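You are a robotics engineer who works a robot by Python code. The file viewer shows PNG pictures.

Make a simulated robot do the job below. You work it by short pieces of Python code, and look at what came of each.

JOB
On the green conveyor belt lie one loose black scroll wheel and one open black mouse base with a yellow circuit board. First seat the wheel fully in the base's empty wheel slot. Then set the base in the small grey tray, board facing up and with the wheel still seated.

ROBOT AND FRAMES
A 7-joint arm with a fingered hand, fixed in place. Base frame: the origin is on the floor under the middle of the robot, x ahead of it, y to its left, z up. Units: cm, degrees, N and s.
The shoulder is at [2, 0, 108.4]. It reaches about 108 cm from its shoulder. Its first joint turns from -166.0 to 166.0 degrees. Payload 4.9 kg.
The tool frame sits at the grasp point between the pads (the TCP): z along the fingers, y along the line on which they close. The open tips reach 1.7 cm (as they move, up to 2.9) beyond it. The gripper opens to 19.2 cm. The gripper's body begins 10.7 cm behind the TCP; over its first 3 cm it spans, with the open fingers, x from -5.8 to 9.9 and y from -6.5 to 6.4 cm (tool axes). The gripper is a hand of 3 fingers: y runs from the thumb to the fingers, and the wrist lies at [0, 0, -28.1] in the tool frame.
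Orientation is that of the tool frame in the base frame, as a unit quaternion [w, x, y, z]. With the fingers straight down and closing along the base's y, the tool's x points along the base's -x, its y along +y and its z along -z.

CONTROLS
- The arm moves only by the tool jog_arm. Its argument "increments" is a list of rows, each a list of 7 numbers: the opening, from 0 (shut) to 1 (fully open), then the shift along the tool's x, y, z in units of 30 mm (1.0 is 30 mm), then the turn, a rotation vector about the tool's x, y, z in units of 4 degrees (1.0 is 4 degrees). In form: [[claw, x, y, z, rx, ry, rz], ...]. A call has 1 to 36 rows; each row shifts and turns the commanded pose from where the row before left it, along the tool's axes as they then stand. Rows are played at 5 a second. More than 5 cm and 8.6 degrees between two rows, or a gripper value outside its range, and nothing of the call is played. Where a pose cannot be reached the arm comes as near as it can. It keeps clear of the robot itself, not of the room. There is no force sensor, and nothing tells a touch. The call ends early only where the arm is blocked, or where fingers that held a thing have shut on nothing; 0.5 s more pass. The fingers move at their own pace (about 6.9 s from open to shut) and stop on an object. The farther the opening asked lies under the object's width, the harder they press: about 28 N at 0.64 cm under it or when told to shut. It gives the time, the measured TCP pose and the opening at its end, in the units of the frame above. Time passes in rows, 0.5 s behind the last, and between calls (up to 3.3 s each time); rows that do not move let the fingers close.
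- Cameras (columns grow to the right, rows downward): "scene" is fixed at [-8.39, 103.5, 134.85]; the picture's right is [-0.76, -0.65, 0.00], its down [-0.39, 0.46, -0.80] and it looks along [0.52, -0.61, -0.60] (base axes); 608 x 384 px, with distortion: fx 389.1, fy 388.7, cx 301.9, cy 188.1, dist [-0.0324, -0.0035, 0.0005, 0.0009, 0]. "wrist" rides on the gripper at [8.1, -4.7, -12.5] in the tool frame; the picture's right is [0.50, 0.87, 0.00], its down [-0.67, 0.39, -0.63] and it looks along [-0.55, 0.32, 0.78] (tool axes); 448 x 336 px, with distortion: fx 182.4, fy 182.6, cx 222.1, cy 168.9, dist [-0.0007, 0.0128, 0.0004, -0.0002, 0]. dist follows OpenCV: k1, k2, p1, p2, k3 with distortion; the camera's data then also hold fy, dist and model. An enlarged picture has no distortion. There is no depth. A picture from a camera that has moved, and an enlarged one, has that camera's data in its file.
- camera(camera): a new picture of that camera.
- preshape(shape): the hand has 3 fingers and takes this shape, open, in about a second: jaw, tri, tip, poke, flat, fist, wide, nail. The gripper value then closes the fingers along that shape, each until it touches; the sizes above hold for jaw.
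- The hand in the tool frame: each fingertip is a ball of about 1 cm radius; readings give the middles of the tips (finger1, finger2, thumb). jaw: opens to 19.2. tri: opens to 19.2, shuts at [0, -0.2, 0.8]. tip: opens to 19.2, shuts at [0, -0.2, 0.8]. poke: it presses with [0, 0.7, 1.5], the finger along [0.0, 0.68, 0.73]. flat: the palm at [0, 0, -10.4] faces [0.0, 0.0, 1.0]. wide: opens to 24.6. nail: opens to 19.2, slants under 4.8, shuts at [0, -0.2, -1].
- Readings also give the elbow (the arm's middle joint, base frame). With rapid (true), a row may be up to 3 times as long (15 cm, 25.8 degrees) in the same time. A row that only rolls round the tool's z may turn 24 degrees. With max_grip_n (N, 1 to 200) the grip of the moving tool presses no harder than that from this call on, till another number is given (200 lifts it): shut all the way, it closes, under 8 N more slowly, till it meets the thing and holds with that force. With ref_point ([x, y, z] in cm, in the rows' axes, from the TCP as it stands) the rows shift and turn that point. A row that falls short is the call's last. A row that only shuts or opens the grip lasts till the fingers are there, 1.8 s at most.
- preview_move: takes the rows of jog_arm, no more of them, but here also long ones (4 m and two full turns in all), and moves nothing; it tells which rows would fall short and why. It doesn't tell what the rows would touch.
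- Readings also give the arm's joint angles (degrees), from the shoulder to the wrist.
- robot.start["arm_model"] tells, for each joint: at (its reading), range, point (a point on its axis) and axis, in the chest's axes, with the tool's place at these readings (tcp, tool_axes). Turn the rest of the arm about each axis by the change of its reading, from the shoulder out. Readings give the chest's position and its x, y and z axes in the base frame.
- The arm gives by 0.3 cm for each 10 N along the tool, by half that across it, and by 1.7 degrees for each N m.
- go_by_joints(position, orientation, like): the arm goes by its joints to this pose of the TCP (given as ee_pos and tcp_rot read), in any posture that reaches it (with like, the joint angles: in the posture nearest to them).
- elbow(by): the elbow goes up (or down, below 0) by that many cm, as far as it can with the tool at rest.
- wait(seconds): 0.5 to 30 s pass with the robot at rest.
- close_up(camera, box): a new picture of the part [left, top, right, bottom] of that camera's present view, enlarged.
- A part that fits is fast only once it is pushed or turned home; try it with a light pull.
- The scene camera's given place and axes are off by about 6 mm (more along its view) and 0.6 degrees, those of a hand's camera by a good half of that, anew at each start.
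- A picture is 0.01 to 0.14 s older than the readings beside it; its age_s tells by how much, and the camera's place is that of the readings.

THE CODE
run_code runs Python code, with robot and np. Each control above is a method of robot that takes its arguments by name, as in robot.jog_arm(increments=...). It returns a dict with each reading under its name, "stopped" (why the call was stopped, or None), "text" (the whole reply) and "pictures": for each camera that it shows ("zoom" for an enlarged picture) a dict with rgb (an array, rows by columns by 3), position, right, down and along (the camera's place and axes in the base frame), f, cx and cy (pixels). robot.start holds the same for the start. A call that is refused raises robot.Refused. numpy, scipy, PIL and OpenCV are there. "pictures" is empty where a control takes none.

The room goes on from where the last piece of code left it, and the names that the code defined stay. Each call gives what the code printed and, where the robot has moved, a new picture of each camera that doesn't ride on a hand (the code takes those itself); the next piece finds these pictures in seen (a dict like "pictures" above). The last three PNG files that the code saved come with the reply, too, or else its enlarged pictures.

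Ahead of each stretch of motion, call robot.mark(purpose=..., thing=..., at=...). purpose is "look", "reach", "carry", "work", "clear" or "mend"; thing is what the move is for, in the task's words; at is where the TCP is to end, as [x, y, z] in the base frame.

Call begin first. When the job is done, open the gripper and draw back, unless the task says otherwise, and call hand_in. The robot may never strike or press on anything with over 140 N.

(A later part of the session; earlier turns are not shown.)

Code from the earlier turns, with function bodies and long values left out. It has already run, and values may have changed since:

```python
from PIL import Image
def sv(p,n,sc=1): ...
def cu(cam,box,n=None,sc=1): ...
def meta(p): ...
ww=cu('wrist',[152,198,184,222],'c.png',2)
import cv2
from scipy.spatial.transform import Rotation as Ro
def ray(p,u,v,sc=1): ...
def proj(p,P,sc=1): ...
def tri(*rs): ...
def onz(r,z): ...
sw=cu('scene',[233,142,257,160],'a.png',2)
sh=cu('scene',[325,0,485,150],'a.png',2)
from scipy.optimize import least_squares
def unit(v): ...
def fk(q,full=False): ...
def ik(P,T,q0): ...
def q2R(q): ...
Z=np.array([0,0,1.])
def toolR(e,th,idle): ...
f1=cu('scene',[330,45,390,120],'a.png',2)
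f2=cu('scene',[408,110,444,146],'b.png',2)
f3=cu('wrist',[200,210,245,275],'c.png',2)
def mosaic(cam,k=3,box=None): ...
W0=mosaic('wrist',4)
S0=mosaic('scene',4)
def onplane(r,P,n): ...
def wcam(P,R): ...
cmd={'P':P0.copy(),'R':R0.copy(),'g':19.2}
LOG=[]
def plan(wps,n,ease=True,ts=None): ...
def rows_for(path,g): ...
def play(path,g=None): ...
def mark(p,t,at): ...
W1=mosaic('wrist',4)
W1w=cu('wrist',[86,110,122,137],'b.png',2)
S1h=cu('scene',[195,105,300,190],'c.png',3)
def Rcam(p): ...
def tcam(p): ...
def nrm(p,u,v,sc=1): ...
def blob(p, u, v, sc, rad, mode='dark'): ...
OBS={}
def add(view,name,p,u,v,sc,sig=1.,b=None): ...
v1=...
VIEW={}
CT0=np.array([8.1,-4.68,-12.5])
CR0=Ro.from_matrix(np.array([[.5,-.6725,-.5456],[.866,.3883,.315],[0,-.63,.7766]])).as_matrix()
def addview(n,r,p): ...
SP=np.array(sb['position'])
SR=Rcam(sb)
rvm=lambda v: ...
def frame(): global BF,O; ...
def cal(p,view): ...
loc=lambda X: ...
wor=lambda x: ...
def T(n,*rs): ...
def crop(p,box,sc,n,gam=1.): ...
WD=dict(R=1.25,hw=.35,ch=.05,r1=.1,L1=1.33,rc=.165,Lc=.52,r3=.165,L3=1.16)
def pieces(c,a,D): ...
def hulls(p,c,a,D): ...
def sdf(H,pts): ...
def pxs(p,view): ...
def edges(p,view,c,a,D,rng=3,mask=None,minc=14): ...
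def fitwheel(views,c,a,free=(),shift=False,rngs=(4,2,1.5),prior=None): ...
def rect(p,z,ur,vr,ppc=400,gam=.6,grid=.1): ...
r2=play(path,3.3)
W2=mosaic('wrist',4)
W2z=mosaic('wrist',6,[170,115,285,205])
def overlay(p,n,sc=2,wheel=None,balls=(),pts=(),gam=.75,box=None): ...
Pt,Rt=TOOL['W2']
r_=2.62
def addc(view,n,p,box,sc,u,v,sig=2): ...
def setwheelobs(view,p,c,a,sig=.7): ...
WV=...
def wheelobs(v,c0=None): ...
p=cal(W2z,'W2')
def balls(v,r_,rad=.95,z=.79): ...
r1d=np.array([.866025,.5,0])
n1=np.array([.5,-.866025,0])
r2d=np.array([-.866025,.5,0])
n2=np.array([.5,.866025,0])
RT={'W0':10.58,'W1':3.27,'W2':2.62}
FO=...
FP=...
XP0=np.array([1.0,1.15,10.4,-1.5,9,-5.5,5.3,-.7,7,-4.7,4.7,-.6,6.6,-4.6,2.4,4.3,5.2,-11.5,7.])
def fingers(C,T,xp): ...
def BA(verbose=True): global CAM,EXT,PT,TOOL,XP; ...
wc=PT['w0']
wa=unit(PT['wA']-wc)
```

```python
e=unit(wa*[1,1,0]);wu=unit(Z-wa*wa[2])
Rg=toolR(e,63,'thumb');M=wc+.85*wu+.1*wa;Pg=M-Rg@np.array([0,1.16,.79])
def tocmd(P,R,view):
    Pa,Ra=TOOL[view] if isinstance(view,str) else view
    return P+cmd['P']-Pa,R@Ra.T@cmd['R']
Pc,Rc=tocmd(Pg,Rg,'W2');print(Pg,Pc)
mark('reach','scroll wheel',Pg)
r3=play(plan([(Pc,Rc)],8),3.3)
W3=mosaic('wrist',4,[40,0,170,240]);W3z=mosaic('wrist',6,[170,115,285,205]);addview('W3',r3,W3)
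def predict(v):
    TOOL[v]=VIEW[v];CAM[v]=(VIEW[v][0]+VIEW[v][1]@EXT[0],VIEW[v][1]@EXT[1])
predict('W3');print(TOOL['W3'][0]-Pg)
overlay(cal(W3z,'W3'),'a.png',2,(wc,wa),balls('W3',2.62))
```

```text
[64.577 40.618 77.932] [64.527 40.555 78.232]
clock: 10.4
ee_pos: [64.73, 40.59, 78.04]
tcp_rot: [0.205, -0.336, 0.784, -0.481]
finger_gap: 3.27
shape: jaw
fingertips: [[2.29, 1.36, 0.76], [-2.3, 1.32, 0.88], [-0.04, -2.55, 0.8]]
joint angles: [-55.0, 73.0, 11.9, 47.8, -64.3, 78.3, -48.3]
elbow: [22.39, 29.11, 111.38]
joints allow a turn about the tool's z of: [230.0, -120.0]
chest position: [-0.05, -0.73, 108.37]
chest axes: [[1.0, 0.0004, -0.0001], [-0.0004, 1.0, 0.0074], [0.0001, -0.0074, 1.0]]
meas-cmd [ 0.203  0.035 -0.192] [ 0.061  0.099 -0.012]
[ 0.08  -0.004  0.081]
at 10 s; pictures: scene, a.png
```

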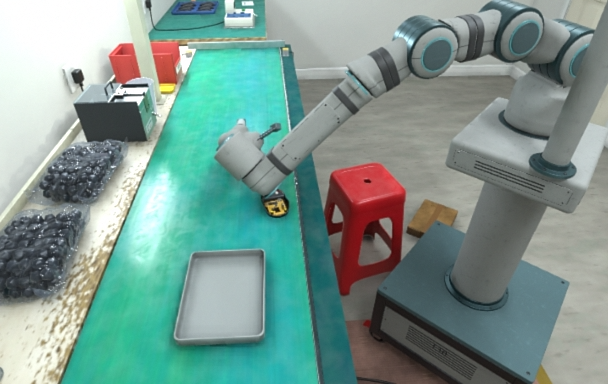

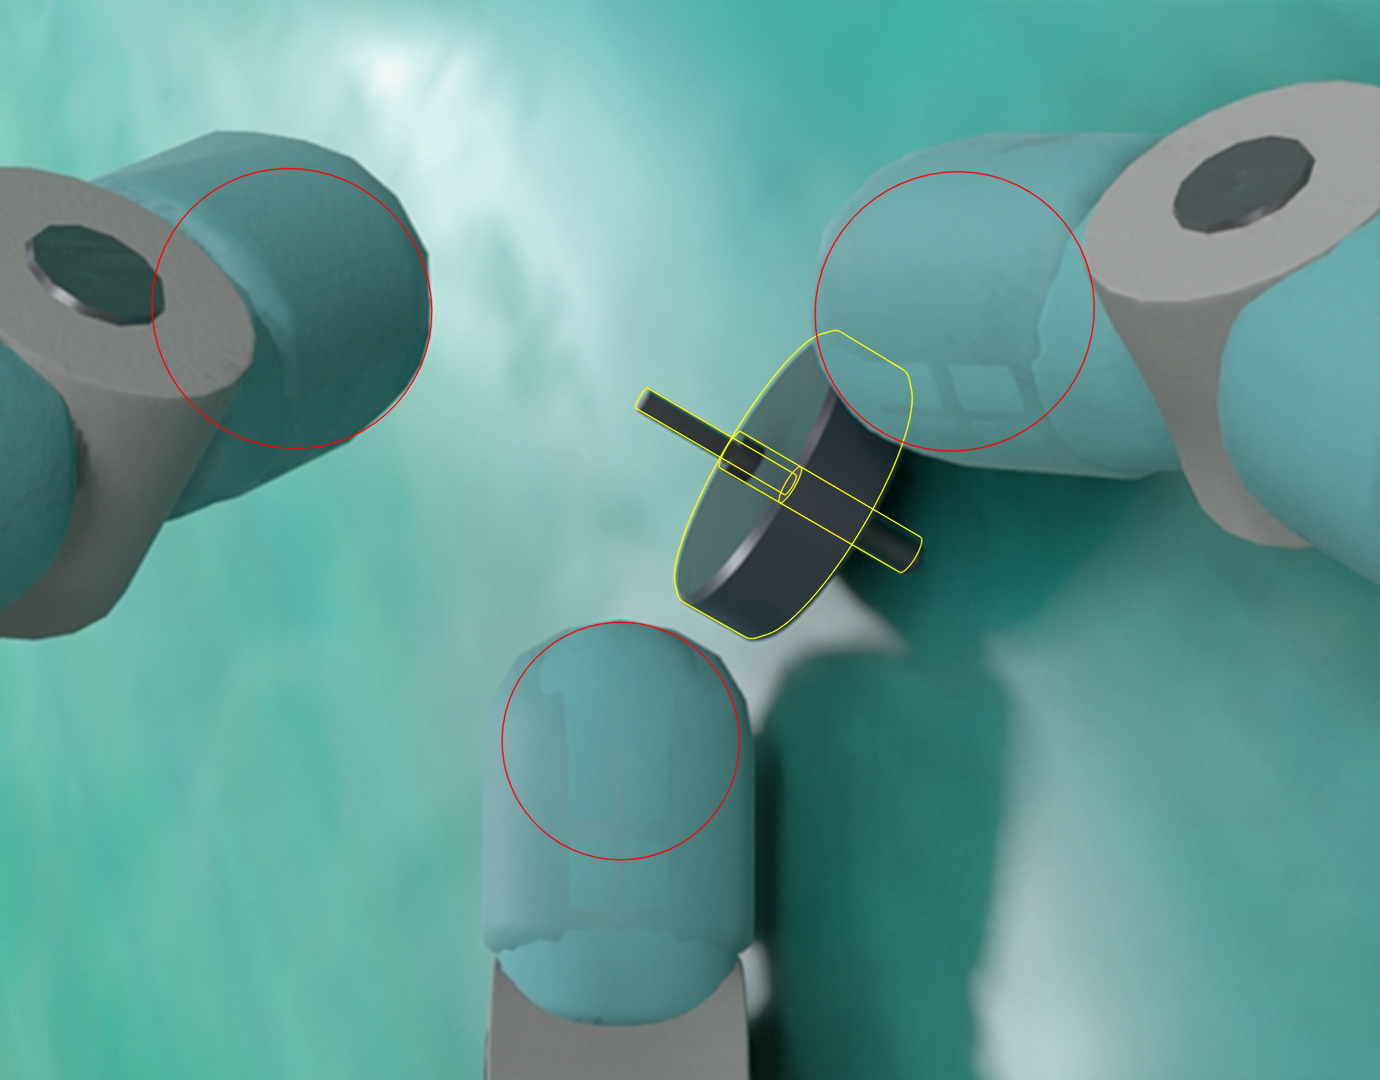

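```python
def tcam(p):
    q=dict(p);q['position']=EXT[0];q['right'],q['down'],q['along']=EXT[1].T;return q
Pt,Rt=TOOL['W3'];c0=Rt.T@(wc-Pt);a0=Rt.T@wa;p=tcam(W3z);d=unit(c0-EXT[0])
mk=lambda x:np.hypot(x[0]-477,x[1]-155)>75 and not(x[0]>420 and x[1]<295)
for sg in(.03,3):
    c,a,_=fitwheel([(p,'W',mk)],c0,a0,prior=lambda c,a:np.repeat((c-c0)@d/sg,20))
    Mt=np.array([0,1.16,.79]);w_=unit(-Z+a*a[2])
    print(c,a,'x,h,delta',(Mt-c)[0],(Mt-c)@w_,(Mt-c)@a,'depth',(c-c0)@d)
print(c0,a0)
```

```text
n [296] mad 0.198 shift [[0.0, 0.0]]
[0.045 1.499 1.588] [ 0.003 -0.991  0.137] x,h,delta -0.04547159182956995 0.8372647021312367 0.22646386897282433 depth 0.0008280431421657715
n [297] mad 0.19 shift [[0.0, 0.0]]
[0.03  1.511 1.615] [ 0.004 -0.991  0.136] x,h,delta -0.029633301759727344 0.8645872461430744 0.23508964167662624 depth 0.03351166901010703
[0.053 1.473 1.602] [ 0.    -0.991  0.136]
at 10 s; pictures: fit.png
```

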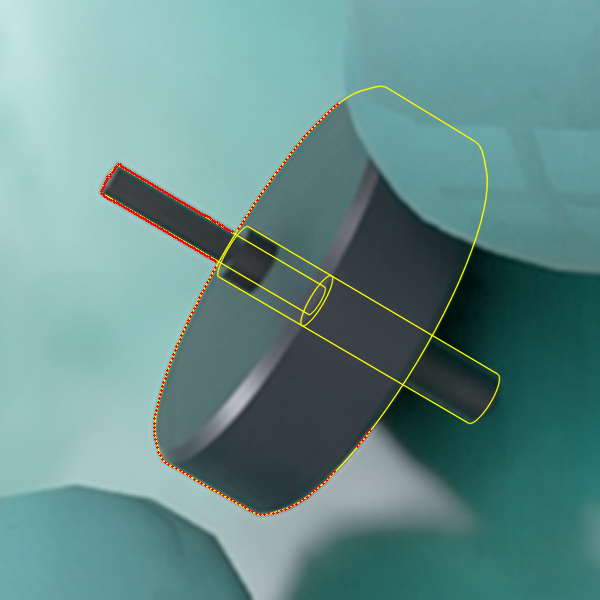

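```python
dP=Rt@(-.17*a+np.array([.04,0,0]))
Pc=cmd['P']+dP
def play(path,g=None,**kw):
    if g is None: g=cmd['g']
    r=robot.jog_arm(increments=rows_for(path,g),**kw)
    cmd.update(P=path[-1][0].copy(),R=path[-1][1].copy(),g=float(np.ravel(g)[-1]))
    LOG.append((dict(cmd),r));print('\n'.join(l for l in r['text'].split('\n') if not l.startswith(('chest','elbow','joints allow'))),'\nstopped:',r['stopped'])
    print('meas-cmd',np.array(r['ee_pos'])-cmd['P'],np.degrees(Ro.from_matrix(q2R(r['tcp_rot'])@cmd['R'].T).as_rotvec()))
    return r
mark('reach','scroll wheel',Pt+dP)
r4=play([(Pc,cmd['R'])]*4,[3.3,2.2,2.2,2.2],max_grip_n=8)
W4z=mosaic('wrist',6,[170,115,285,205]);addview('W4',r4,W4z);predict('W4')
c3,a3=c-Rt.T@dP,a
overlay(tcam(W4z),'a.png',2,(c3,a3),[(np.array(x),.95) for x in r4['fingertips']])
```

```text
clock: 11.6
ee_pos: [64.69, 40.5, 77.96]
tcp_rot: [0.205, -0.336, 0.784, -0.481]
finger_gap: 2.18
shape: jaw
fingertips: [[1.97, 1.03, 0.77], [-1.92, 0.99, 0.86], [0.0, -2.11, 0.79]]
joint angles: [-55.0, 73.0, 12.0, 47.9, -64.4, 78.2, -48.2] 
stopped: None
meas-cmd [ 0.261 -0.093 -0.132] [ 0.061  0.099 -0.012]
at 12 s; pictures: scene, a.png
```

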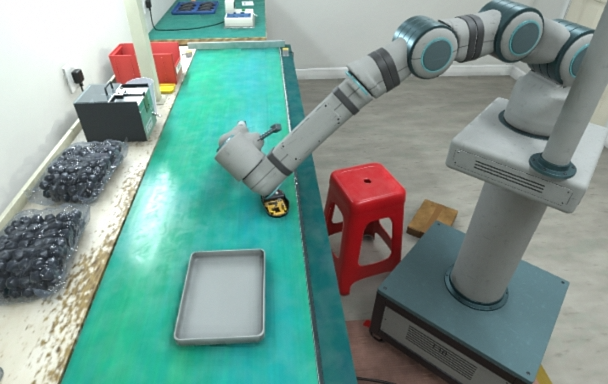

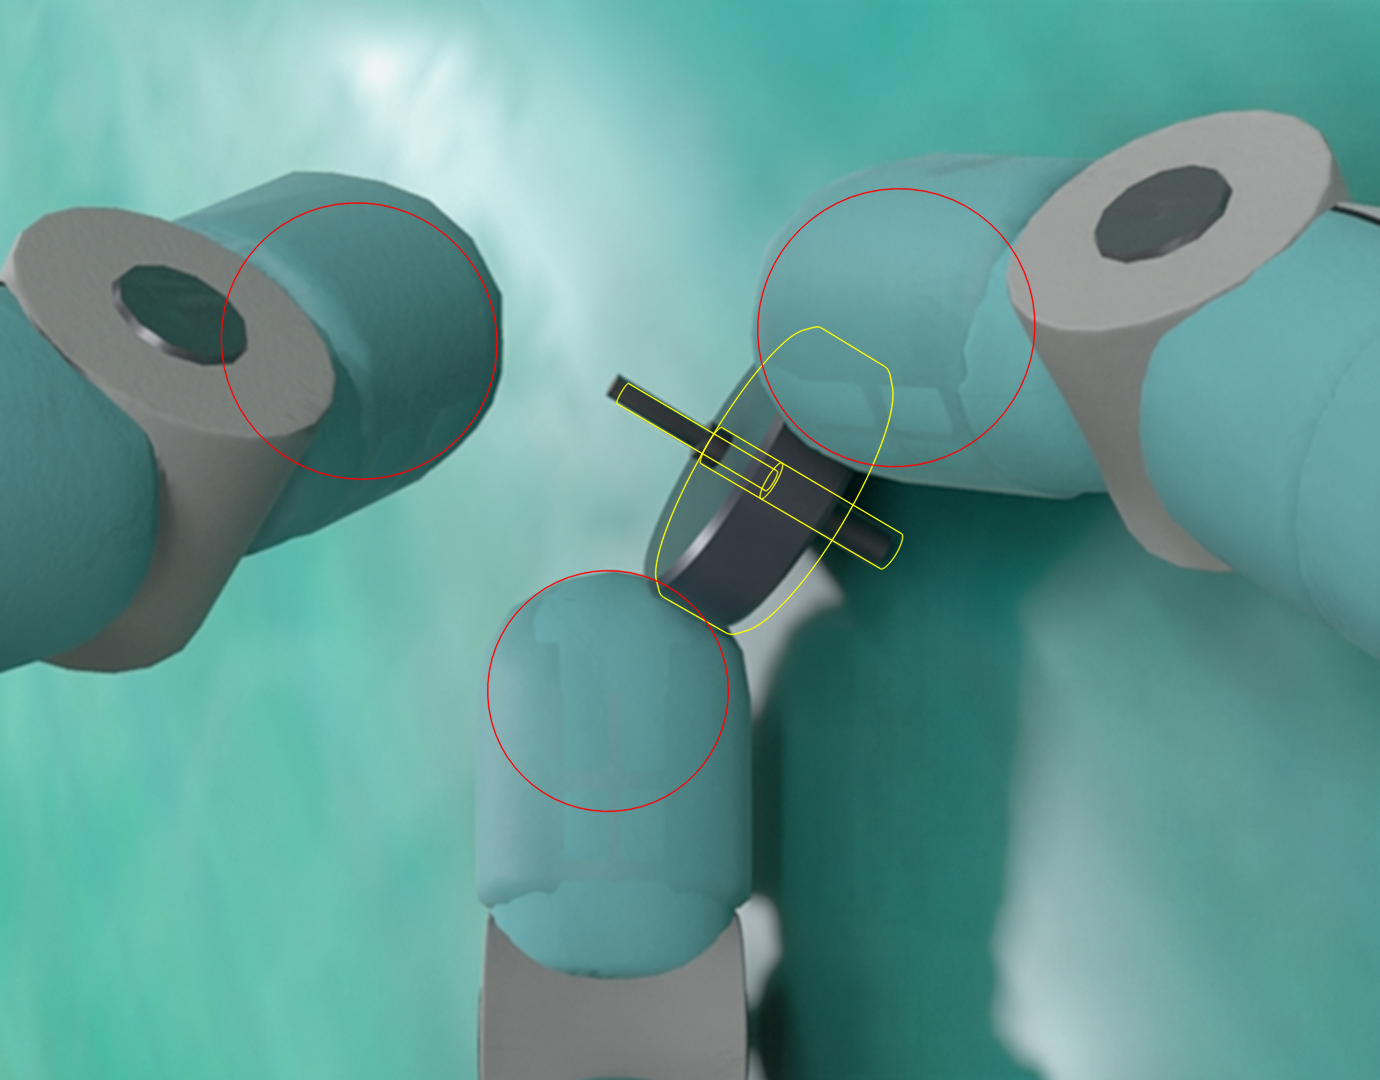

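```python
mk4=lambda x:np.hypot(x[0]-448,x[1]-165)>76 and np.hypot(x[0]-305,x[1]-350)>68 and not(x[0]>400 and x[1]<285)
c4,a4,_=fitwheel([(tcam(W4z),'W',mk4)],c3+np.array([0,-.1,0]),a3);print(c4,a4)
Pl=cmd['P']+np.array([-.3,.3,2.5]);Rl=toolR(e,60,'thumb')
mark('carry','scroll wheel',Pl)
r5=play(plan([(Pl,Rl)],5))
W5z=mosaic('wrist',6,[170,115,285,205])
mk5=lambda x:np.hypot(x[0]-448,x[1]-165)>78 and np.hypot(x[0]-305,x[1]-350)>68 and not(x[0]>400 and x[1]<243)
overlay(tcam(W5z),'a.png',2,(c4,a4))
c5,a5,_=fitwheel([(tcam(W5z),'W',mk5)],c4,a4);print(c5,a5)
```

```text
n [239] mad 0.294 shift [[0.0, 0.0]]
[-0.019  1.252  1.65 ] [ 0.012 -0.987  0.162]
clock: 13.1
ee_pos: [64.28, 40.86, 80.29]
tcp_rot: [0.198, -0.342, 0.795, -0.461]
finger_gap: 2.13
shape: jaw
fingertips: [[1.97, 1.03, 0.77], [-1.81, 0.97, 0.8], [0.0, -2.11, 0.79]]
joint angles: [-55.1, 67.7, 12.7, 51.3, -62.1, 76.8, -49.7] 
stopped: None
meas-cmd [ 0.151 -0.033 -0.302] [-0.162 -0.128  0.155]
n [339] mad 0.193 shift [[0.0, 0.0]]
[0.006 1.234 1.613] [ 0.028 -0.985  0.171]
at 13 s; pictures: scene, a.png, fit.png
```

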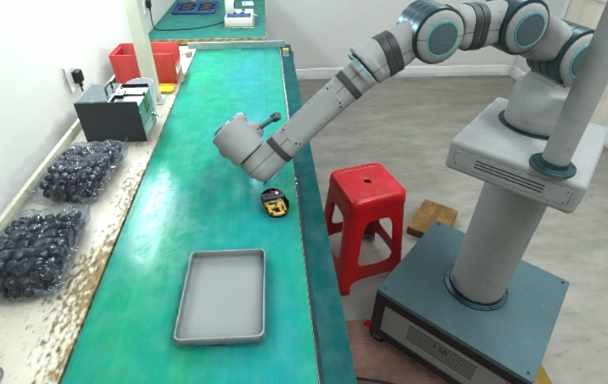

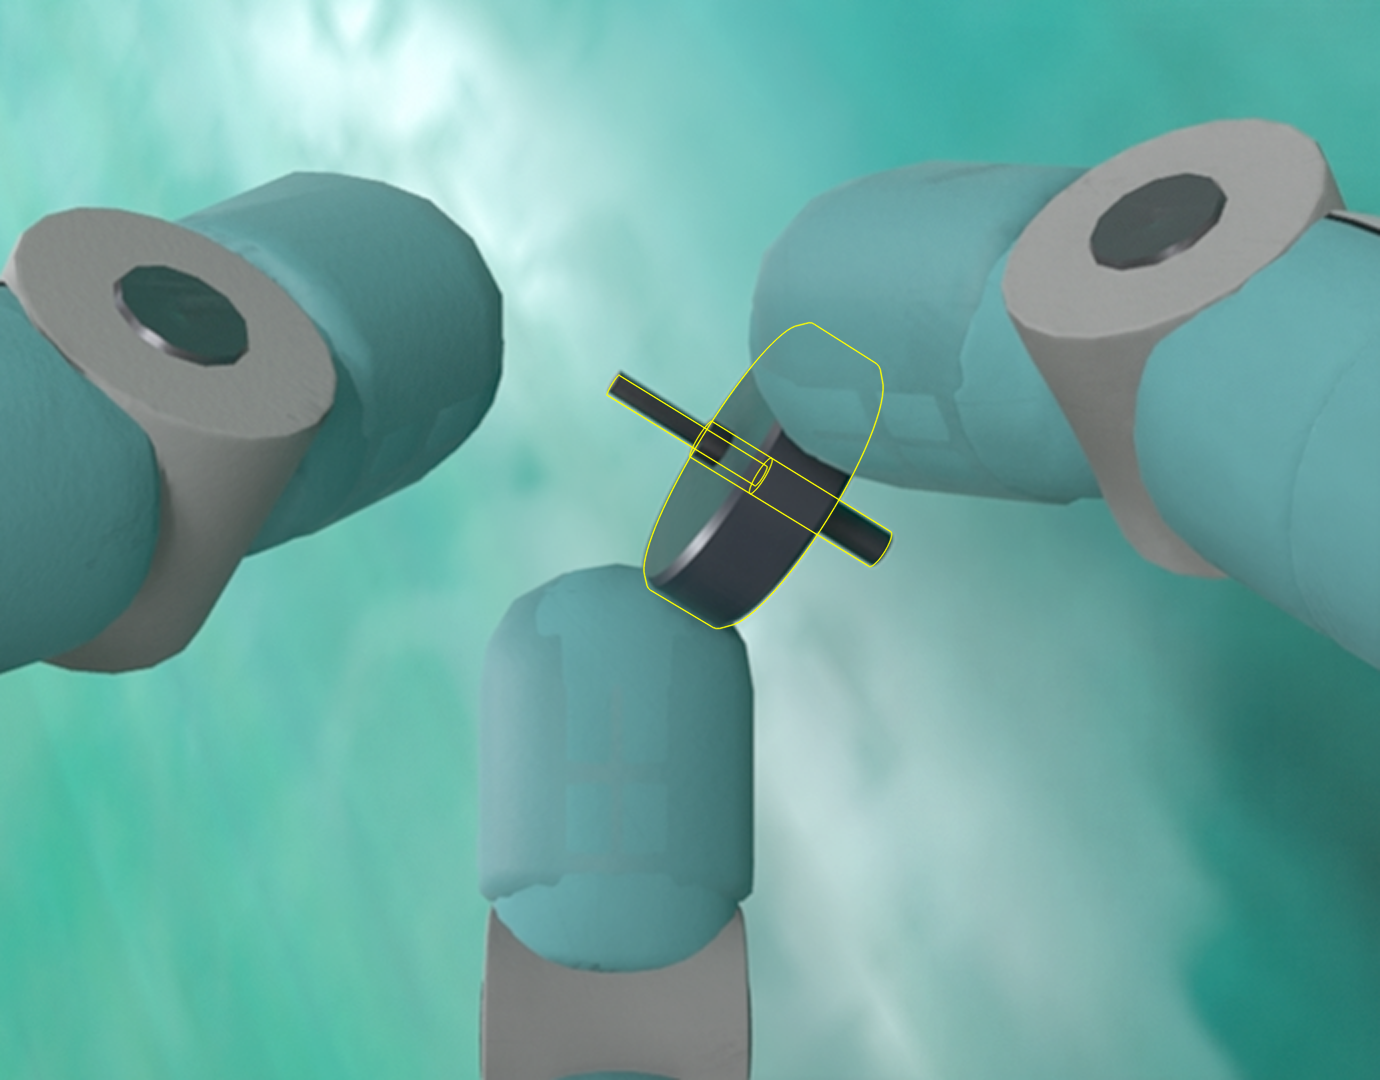

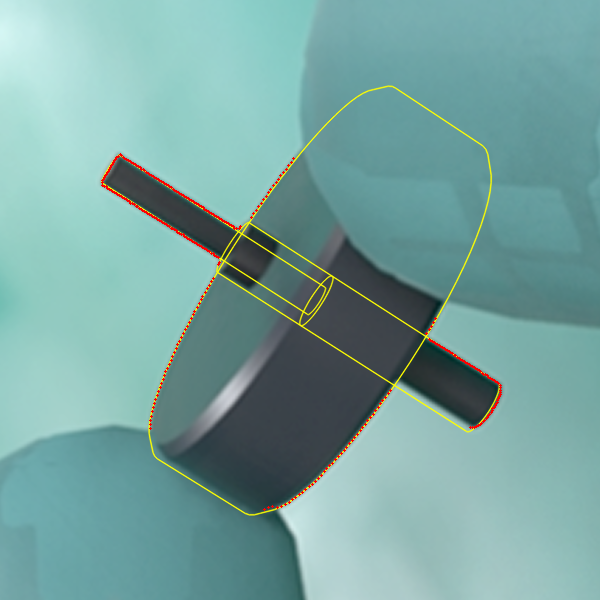

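```python
r6=robot.wait(seconds=1);print(r6['text'])
W6z=mosaic('wrist',6,[170,115,285,205])
c6,a6,_=fitwheel([(tcam(W6z),'W',mk5)],c5,a5);print(c6,a6)
def shift(A,B,box):
    l,t,r,b=box;f=lambda p:cv2.GaussianBlur(p['rgb'][t:b,l:r,1].astype('f4'),(0,0),.7)
    M=np.eye(2,3,dtype='f4');cv2.findTransformECC(f(A),f(B),M,cv2.MOTION_TRANSLATION);return M[:,2]
for n,b in dict(tip=[290,175,340,220],thick=[415,255,460,300],f1=[535,80,620,140],f2=[250,270,315,310]).items(): print(n,shift(W5z,W6z,b),shift(W4z,W5z,b) if n!='thick' else '')
```

```text
clock: 14.1
ee_pos: [64.28, 40.86, 80.27]
tcp_rot: [0.197, -0.342, 0.795, -0.461]
finger_gap: 2.25
shape: jaw
fingertips: [[1.78, 0.99, 0.81], [-1.81, 0.97, 0.8], [0.0, -2.11, 0.79]]
joint angles: [-55.1, 67.8, 12.6, 51.2, -62.1, 76.9, -49.7]
elbow: [22.03, 28.76, 114.48]
chest position: [-0.05, -0.73, 108.37]
chest axes: [[1.0, 0.0004, -0.0001], [-0.0004, 1.0, 0.0074], [0.0001, -0.0074, 1.0]]
n [342] mad 0.267 shift [[0.0, 0.0]]
[0.052 1.188 1.471] [ 0.012 -0.986  0.165]
tip [-1.336  2.875] [ 0.821 -1.333]
thick [0.295 0.995] 
f1 [ 0.952 -0.127] [-2.494  3.791]
f2 [1.078 1.696] [ 1.199 -3.882]
at 14 s; pictures: scene, fit.png
```

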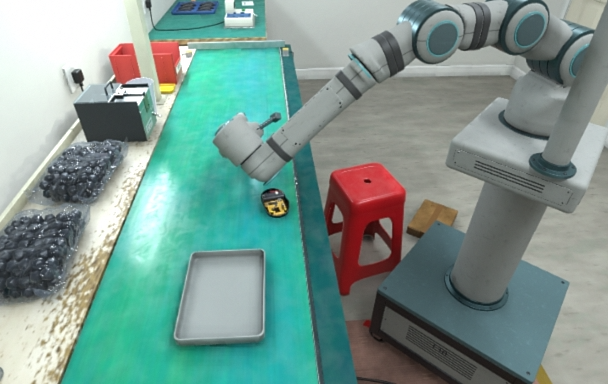

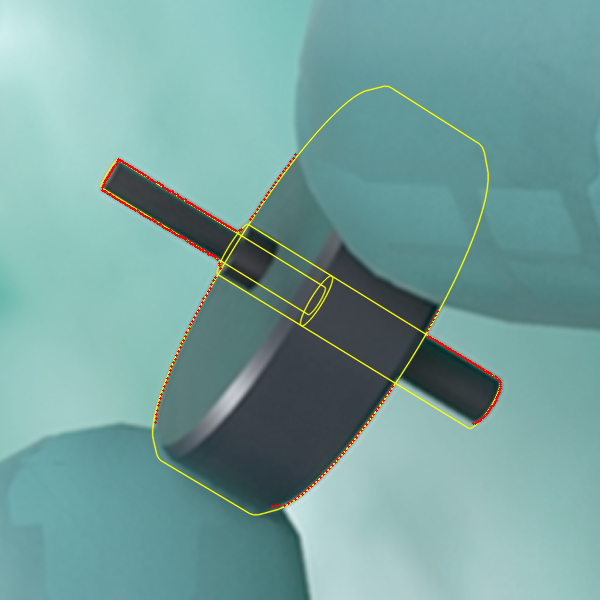

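```python
def placeR(a_t):
    x=unit(np.array([1.,0,0])-a_t*a_t[0]);Tm=np.array([a_t,x,np.cross(a_t,x)]).T
    Wm=np.array([-BF[:,0],BF[:,1],np.cross(-BF[:,0],BF[:,1])]).T
    return Wm@Tm.T
ct=np.array([.02,1.22,1.56]);at=a6
Rp=placeR(at);Ph=wor([.21,0,3.2])-Rp@ct
Pc=Ph+np.array([-.08,0,.25]);Rm=Ro.from_matrix([cmd['R'],Rp]).mean().as_matrix()
path=plan([((cmd['P']+Pc)/2+[0,0,3.5],Rm),(Pc,Rp)],24)
print(robot.preview_move(increments=rows_for(path,2.2))['text'])
mark('carry','scroll wheel',Ph)
r7=play(path)
W7z=mosaic('wrist',6,[140,35,340,205]);addview('W7',r7,W7z);predict('W7')
S7=mosaic('scene',6,[230,160,331,224])
Pt,Rt=TOOL['W7']
overlay(cal(W7z,'W7'),'a.png',1.5,(Pt+Rt@c6,Rt@a6),pts=[PT[k] for k in v1])
overlay(cal(S7,'S'),'b.png',3,(Pt+Rt@c6,Rt@a6),pts=[PT[k] for k in v1])
```

```text
every row is in reach
fingertips at the last pose, as now bent (base frame): [[39.0, 53.9, 79.7], [42.0, 51.9, 79.7], [38.9, 50.3, 80.2]]
clock: 19.3
ee_pos: [40.13, 52.17, 80.75]
tcp_rot: [-0.024, 0.278, 0.957, -0.08]
finger_gap: 2.14
shape: jaw
fingertips: [[1.82, 1.16, 0.78], [-1.76, 1.02, 0.75], [0.0, -2.11, 0.79]]
joint angles: [-60.0, 47.8, 13.7, 58.6, 0.3, 69.7, 2.3] 
stopped: None
meas-cmd [ 0.152 -0.107 -0.171] [-0.002  0.1   -0.003]
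at 19 s; pictures: scene, a.png, b.png
```

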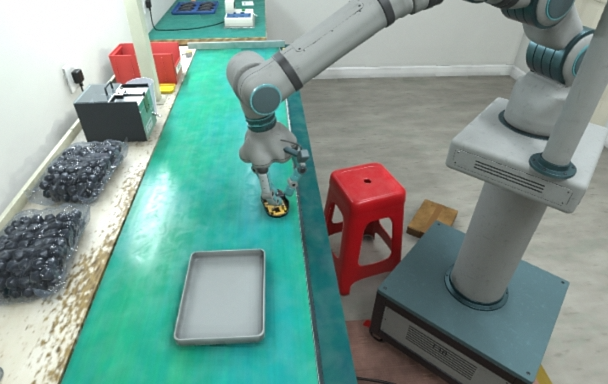

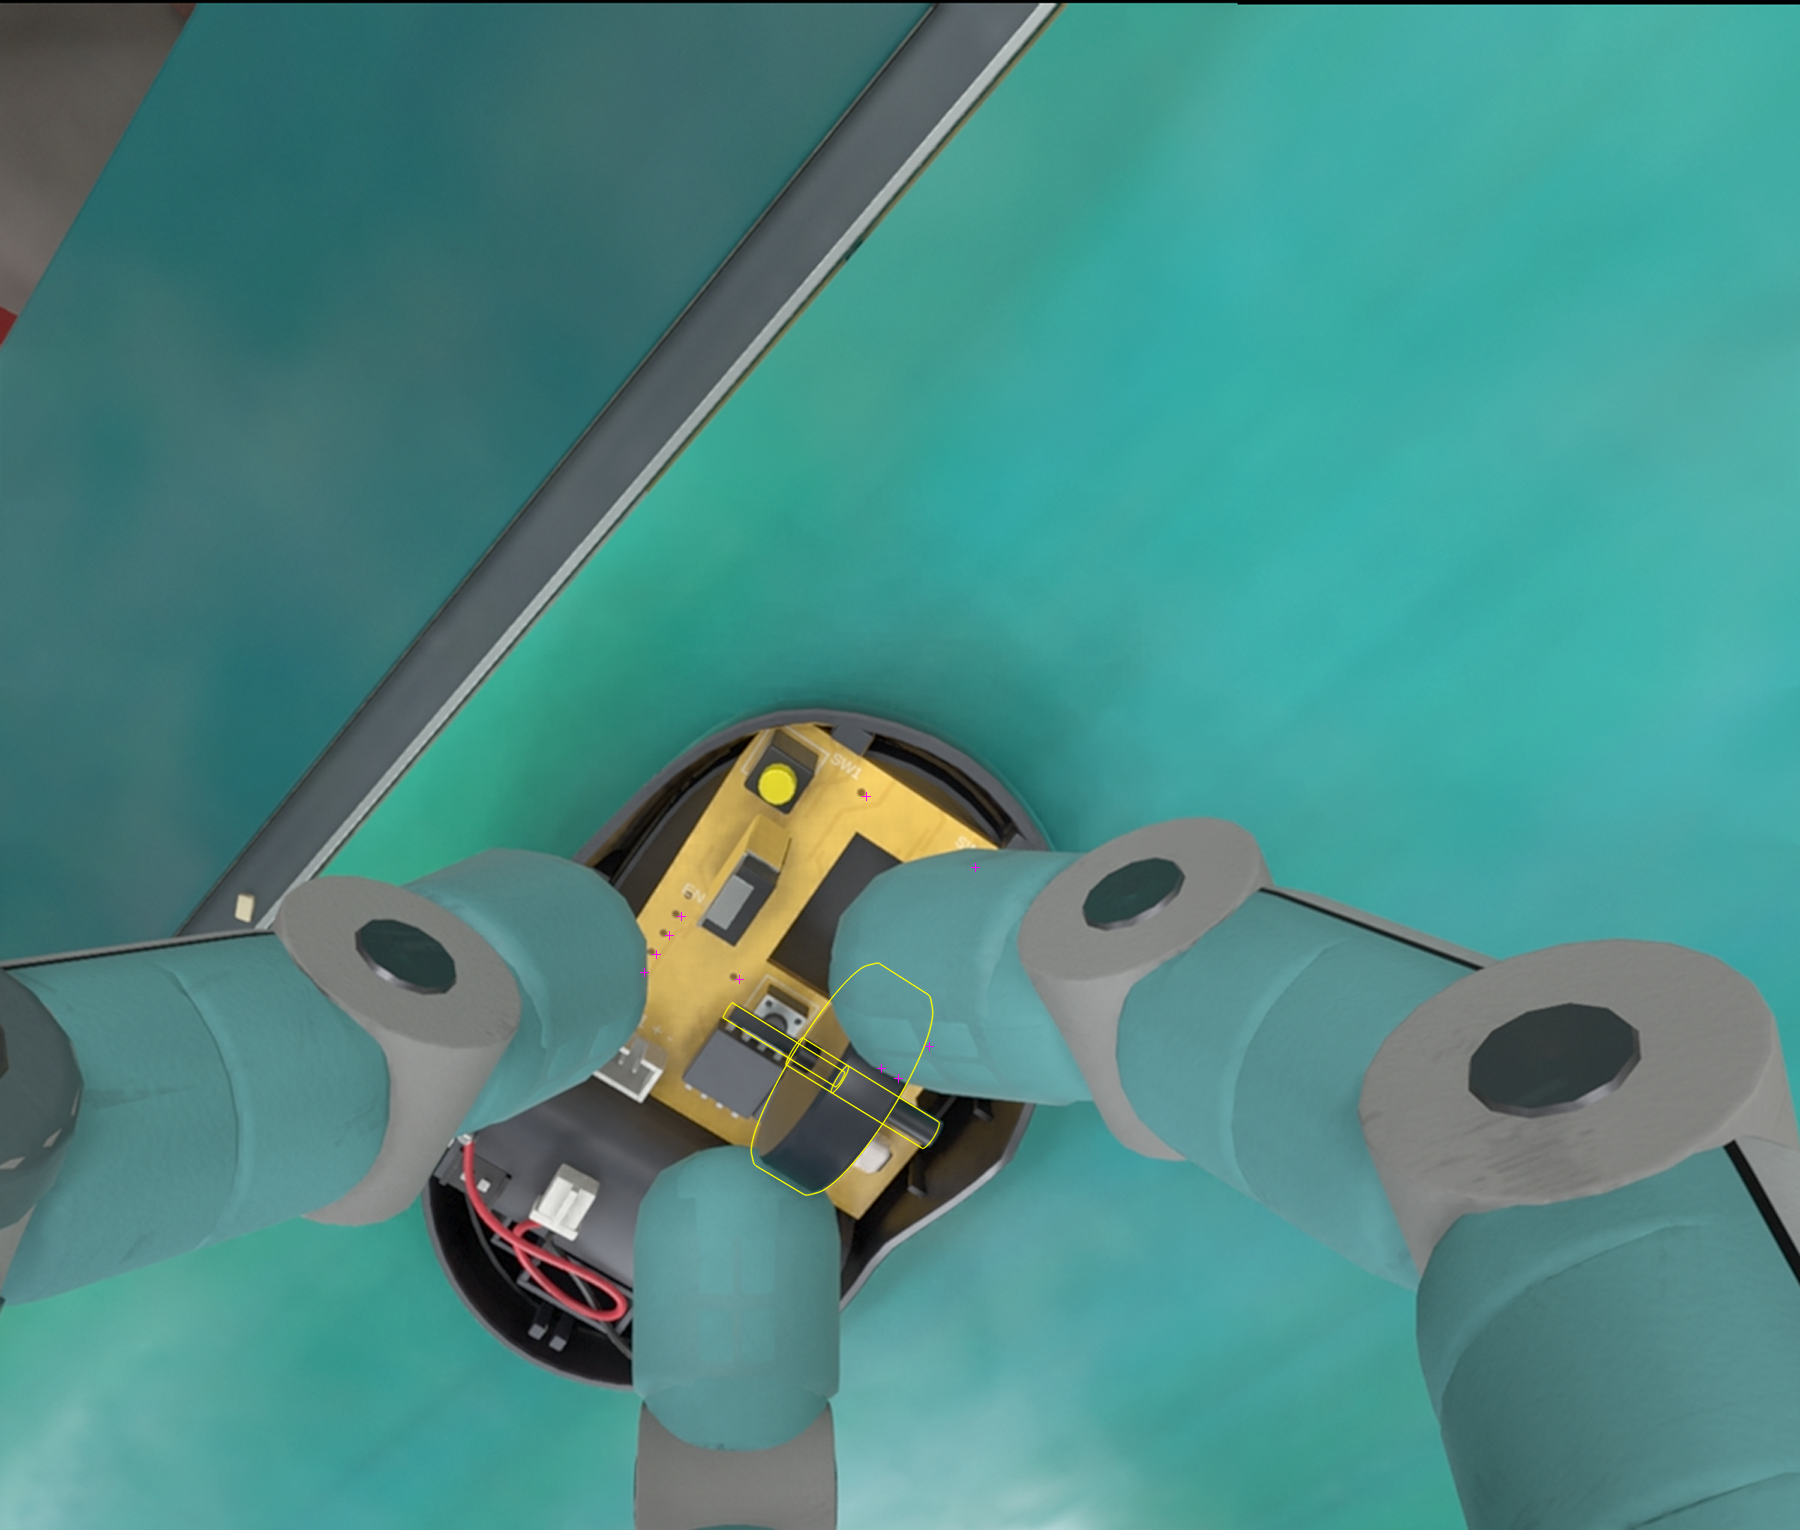

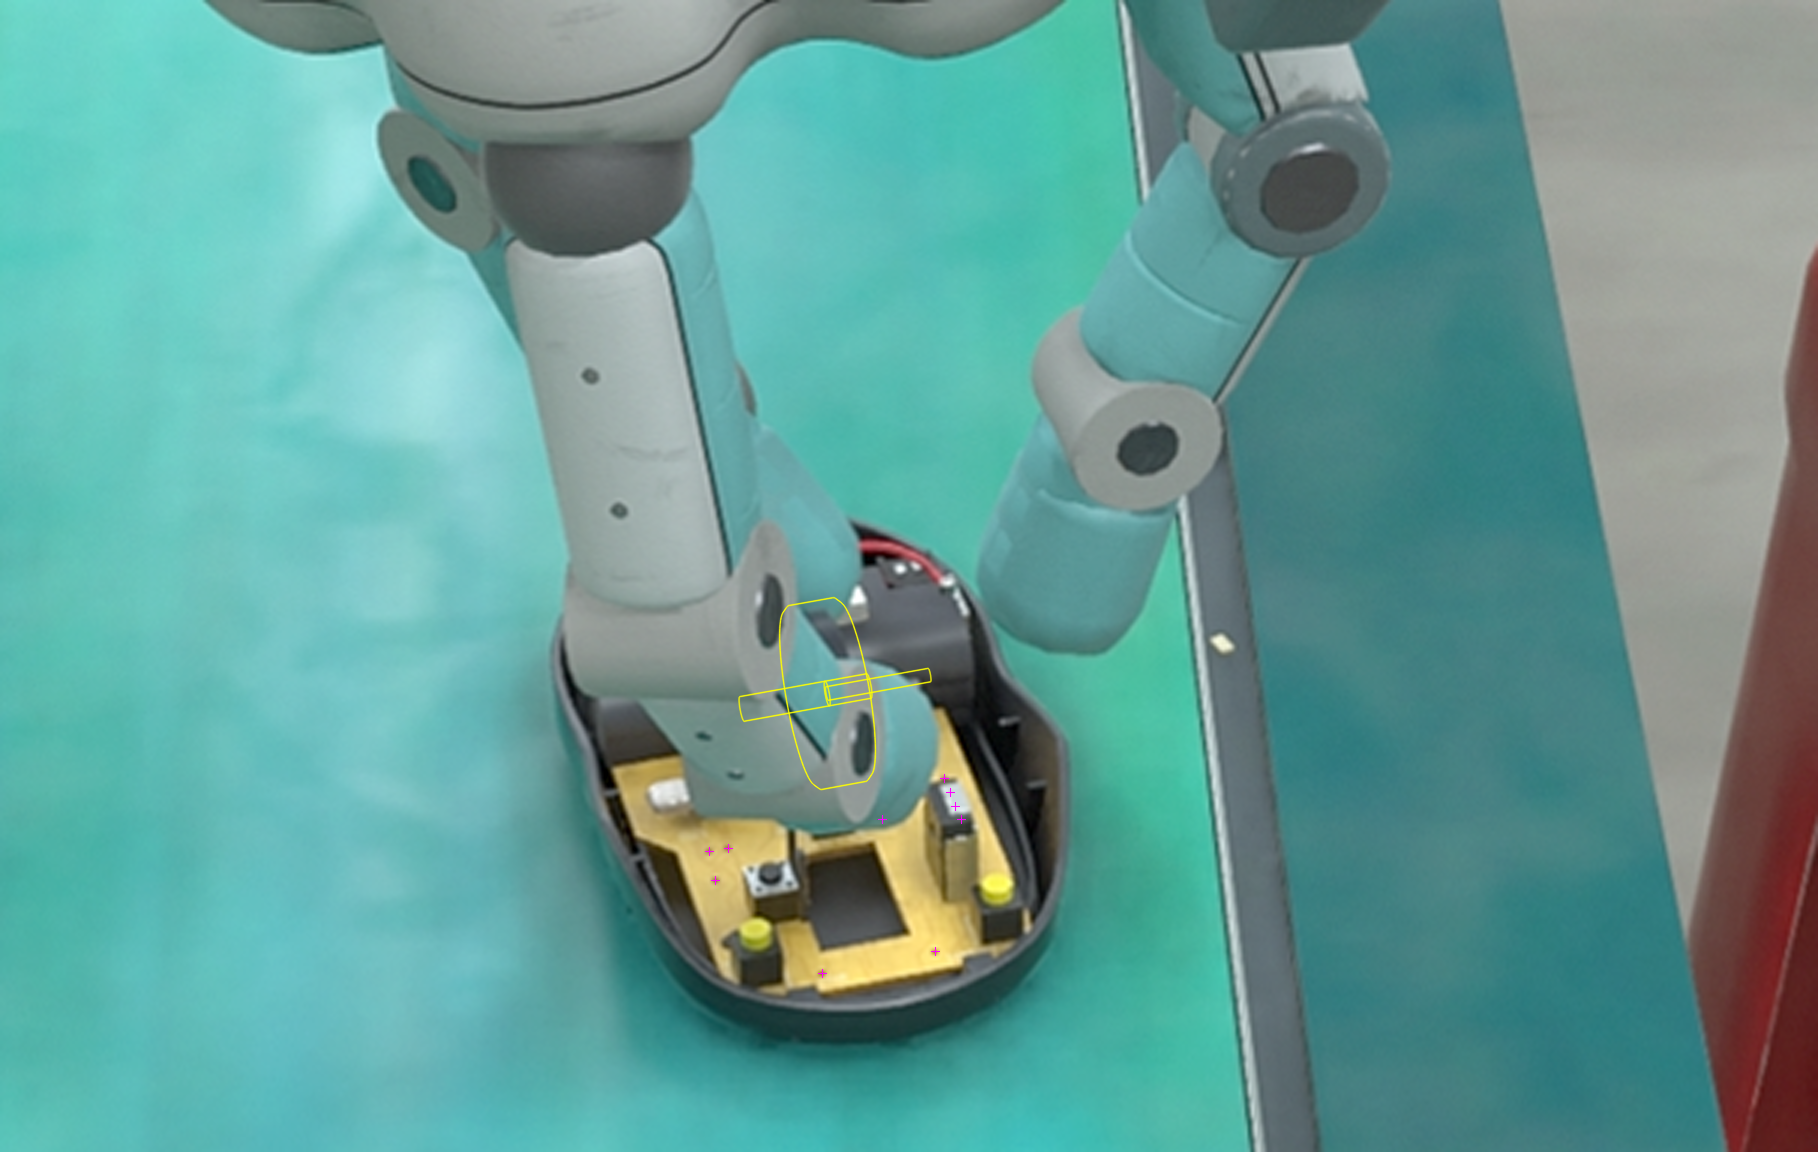

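```python
LP={k:loc(PT[k]) for k in PT}   # base-local features
BOX=[170,95,285,205]
def sub(p,box):
    q=dict(p);q['rgb']=p['rgb'][box[1]:box[3],box[0]:box[2]];q['cx']=p['cx']-box[0];q['cy']=p['cy']-box[1];return q
W7c=sub(W7z,[380,460,720,840])
overlay(cal(W7c,'W7'),'a.png',4,None)
S7t=cu('scene',[272,190,292,212]);sv(S7t,'b.png',2);crop(S7t,[150,0,450,384],4,'b.png',.55)
for k,x in {'a2':(651,951),'a3':(663,933),'a4':(676,914),'b':(734,977),'c':(861,792)}.items(): add('W7',k,W7z,*x,1.5,.6,(5,))
add('W7','chip',W7z,245,908,1.5,2);add('W7','yR',W7z,777,787,1.5,2)
add('W7','sFR',W7z,857,832,1.5,2);add('W7','sBR',W7z,762,968,1.5,2);add('W7','cL',W7z,858,1220,1.5,2)
BA();frame();print(O,{k:loc(PT[k]) for k in('a2','a4','b','c','d','e1','yR','bf','tab1','tab2','sFR','sBR','sFL','sBL')})
```

```text
moved W7 a2 -9.027340616912284 0.4156366238648843
[[-0.55  -0.66   0.473 -0.14   0.352 -0.174]
 [-0.384  0.149  0.135  0.143  0.343 -0.221]
 [-0.008  0.01  -0.036 -0.002 -0.024  0.046]
 [-0.022 -0.037  0.043 -0.02   0.065 -0.049]
 [ 0.003 -0.011  0.012  0.023 -0.005  0.001]
 [ 0.    -0.     0.    -0.    -0.    -0.   ]
 [-0.     0.    -0.    -0.     0.    -0.   ]
 [ 0.034  0.045 -0.023 -0.014  0.014  0.015]] rms 2.0557925523914387 [(('W7', 'a2'), [30.1, -0.1]), (('W7', 'sBR'), [3.4, -6.5])]
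az 57.1367443938484 56.72011070577208
[40.422 52.887 75.749] {'a2': array([-1.826, -1.705,  0.002]), 'a4': array([-1.82 , -1.098, -0.   ]), 'b': array([-0.817, -1.401,  0.   ]), 'c': array([-0.818,  1.399, -0.   ]), 'd': array([0.687, 1.4  , 0.001]), 'e1': array([ 1.287, -1.401,  0.   ]), 'yR': array([-1.715,  1.2  ,  0.773]), 'bf': array([ 1.012, -0.001,  0.66 ]), 'tab1': array([-1.366, -0.302,  1.321]), 'tab2': array([-1.36 ,  0.301,  1.324]), 'sFR': array([-0.599,  0.988,  0.007]), 'sBR': array([-0.602, -0.996,  0.034]), 'sFL': array([0.592, 0.994, 0.012]), 'sBL': array([ 0.609, -0.986,  0.005])}
at 19 s; pictures: a.png, b.png
```

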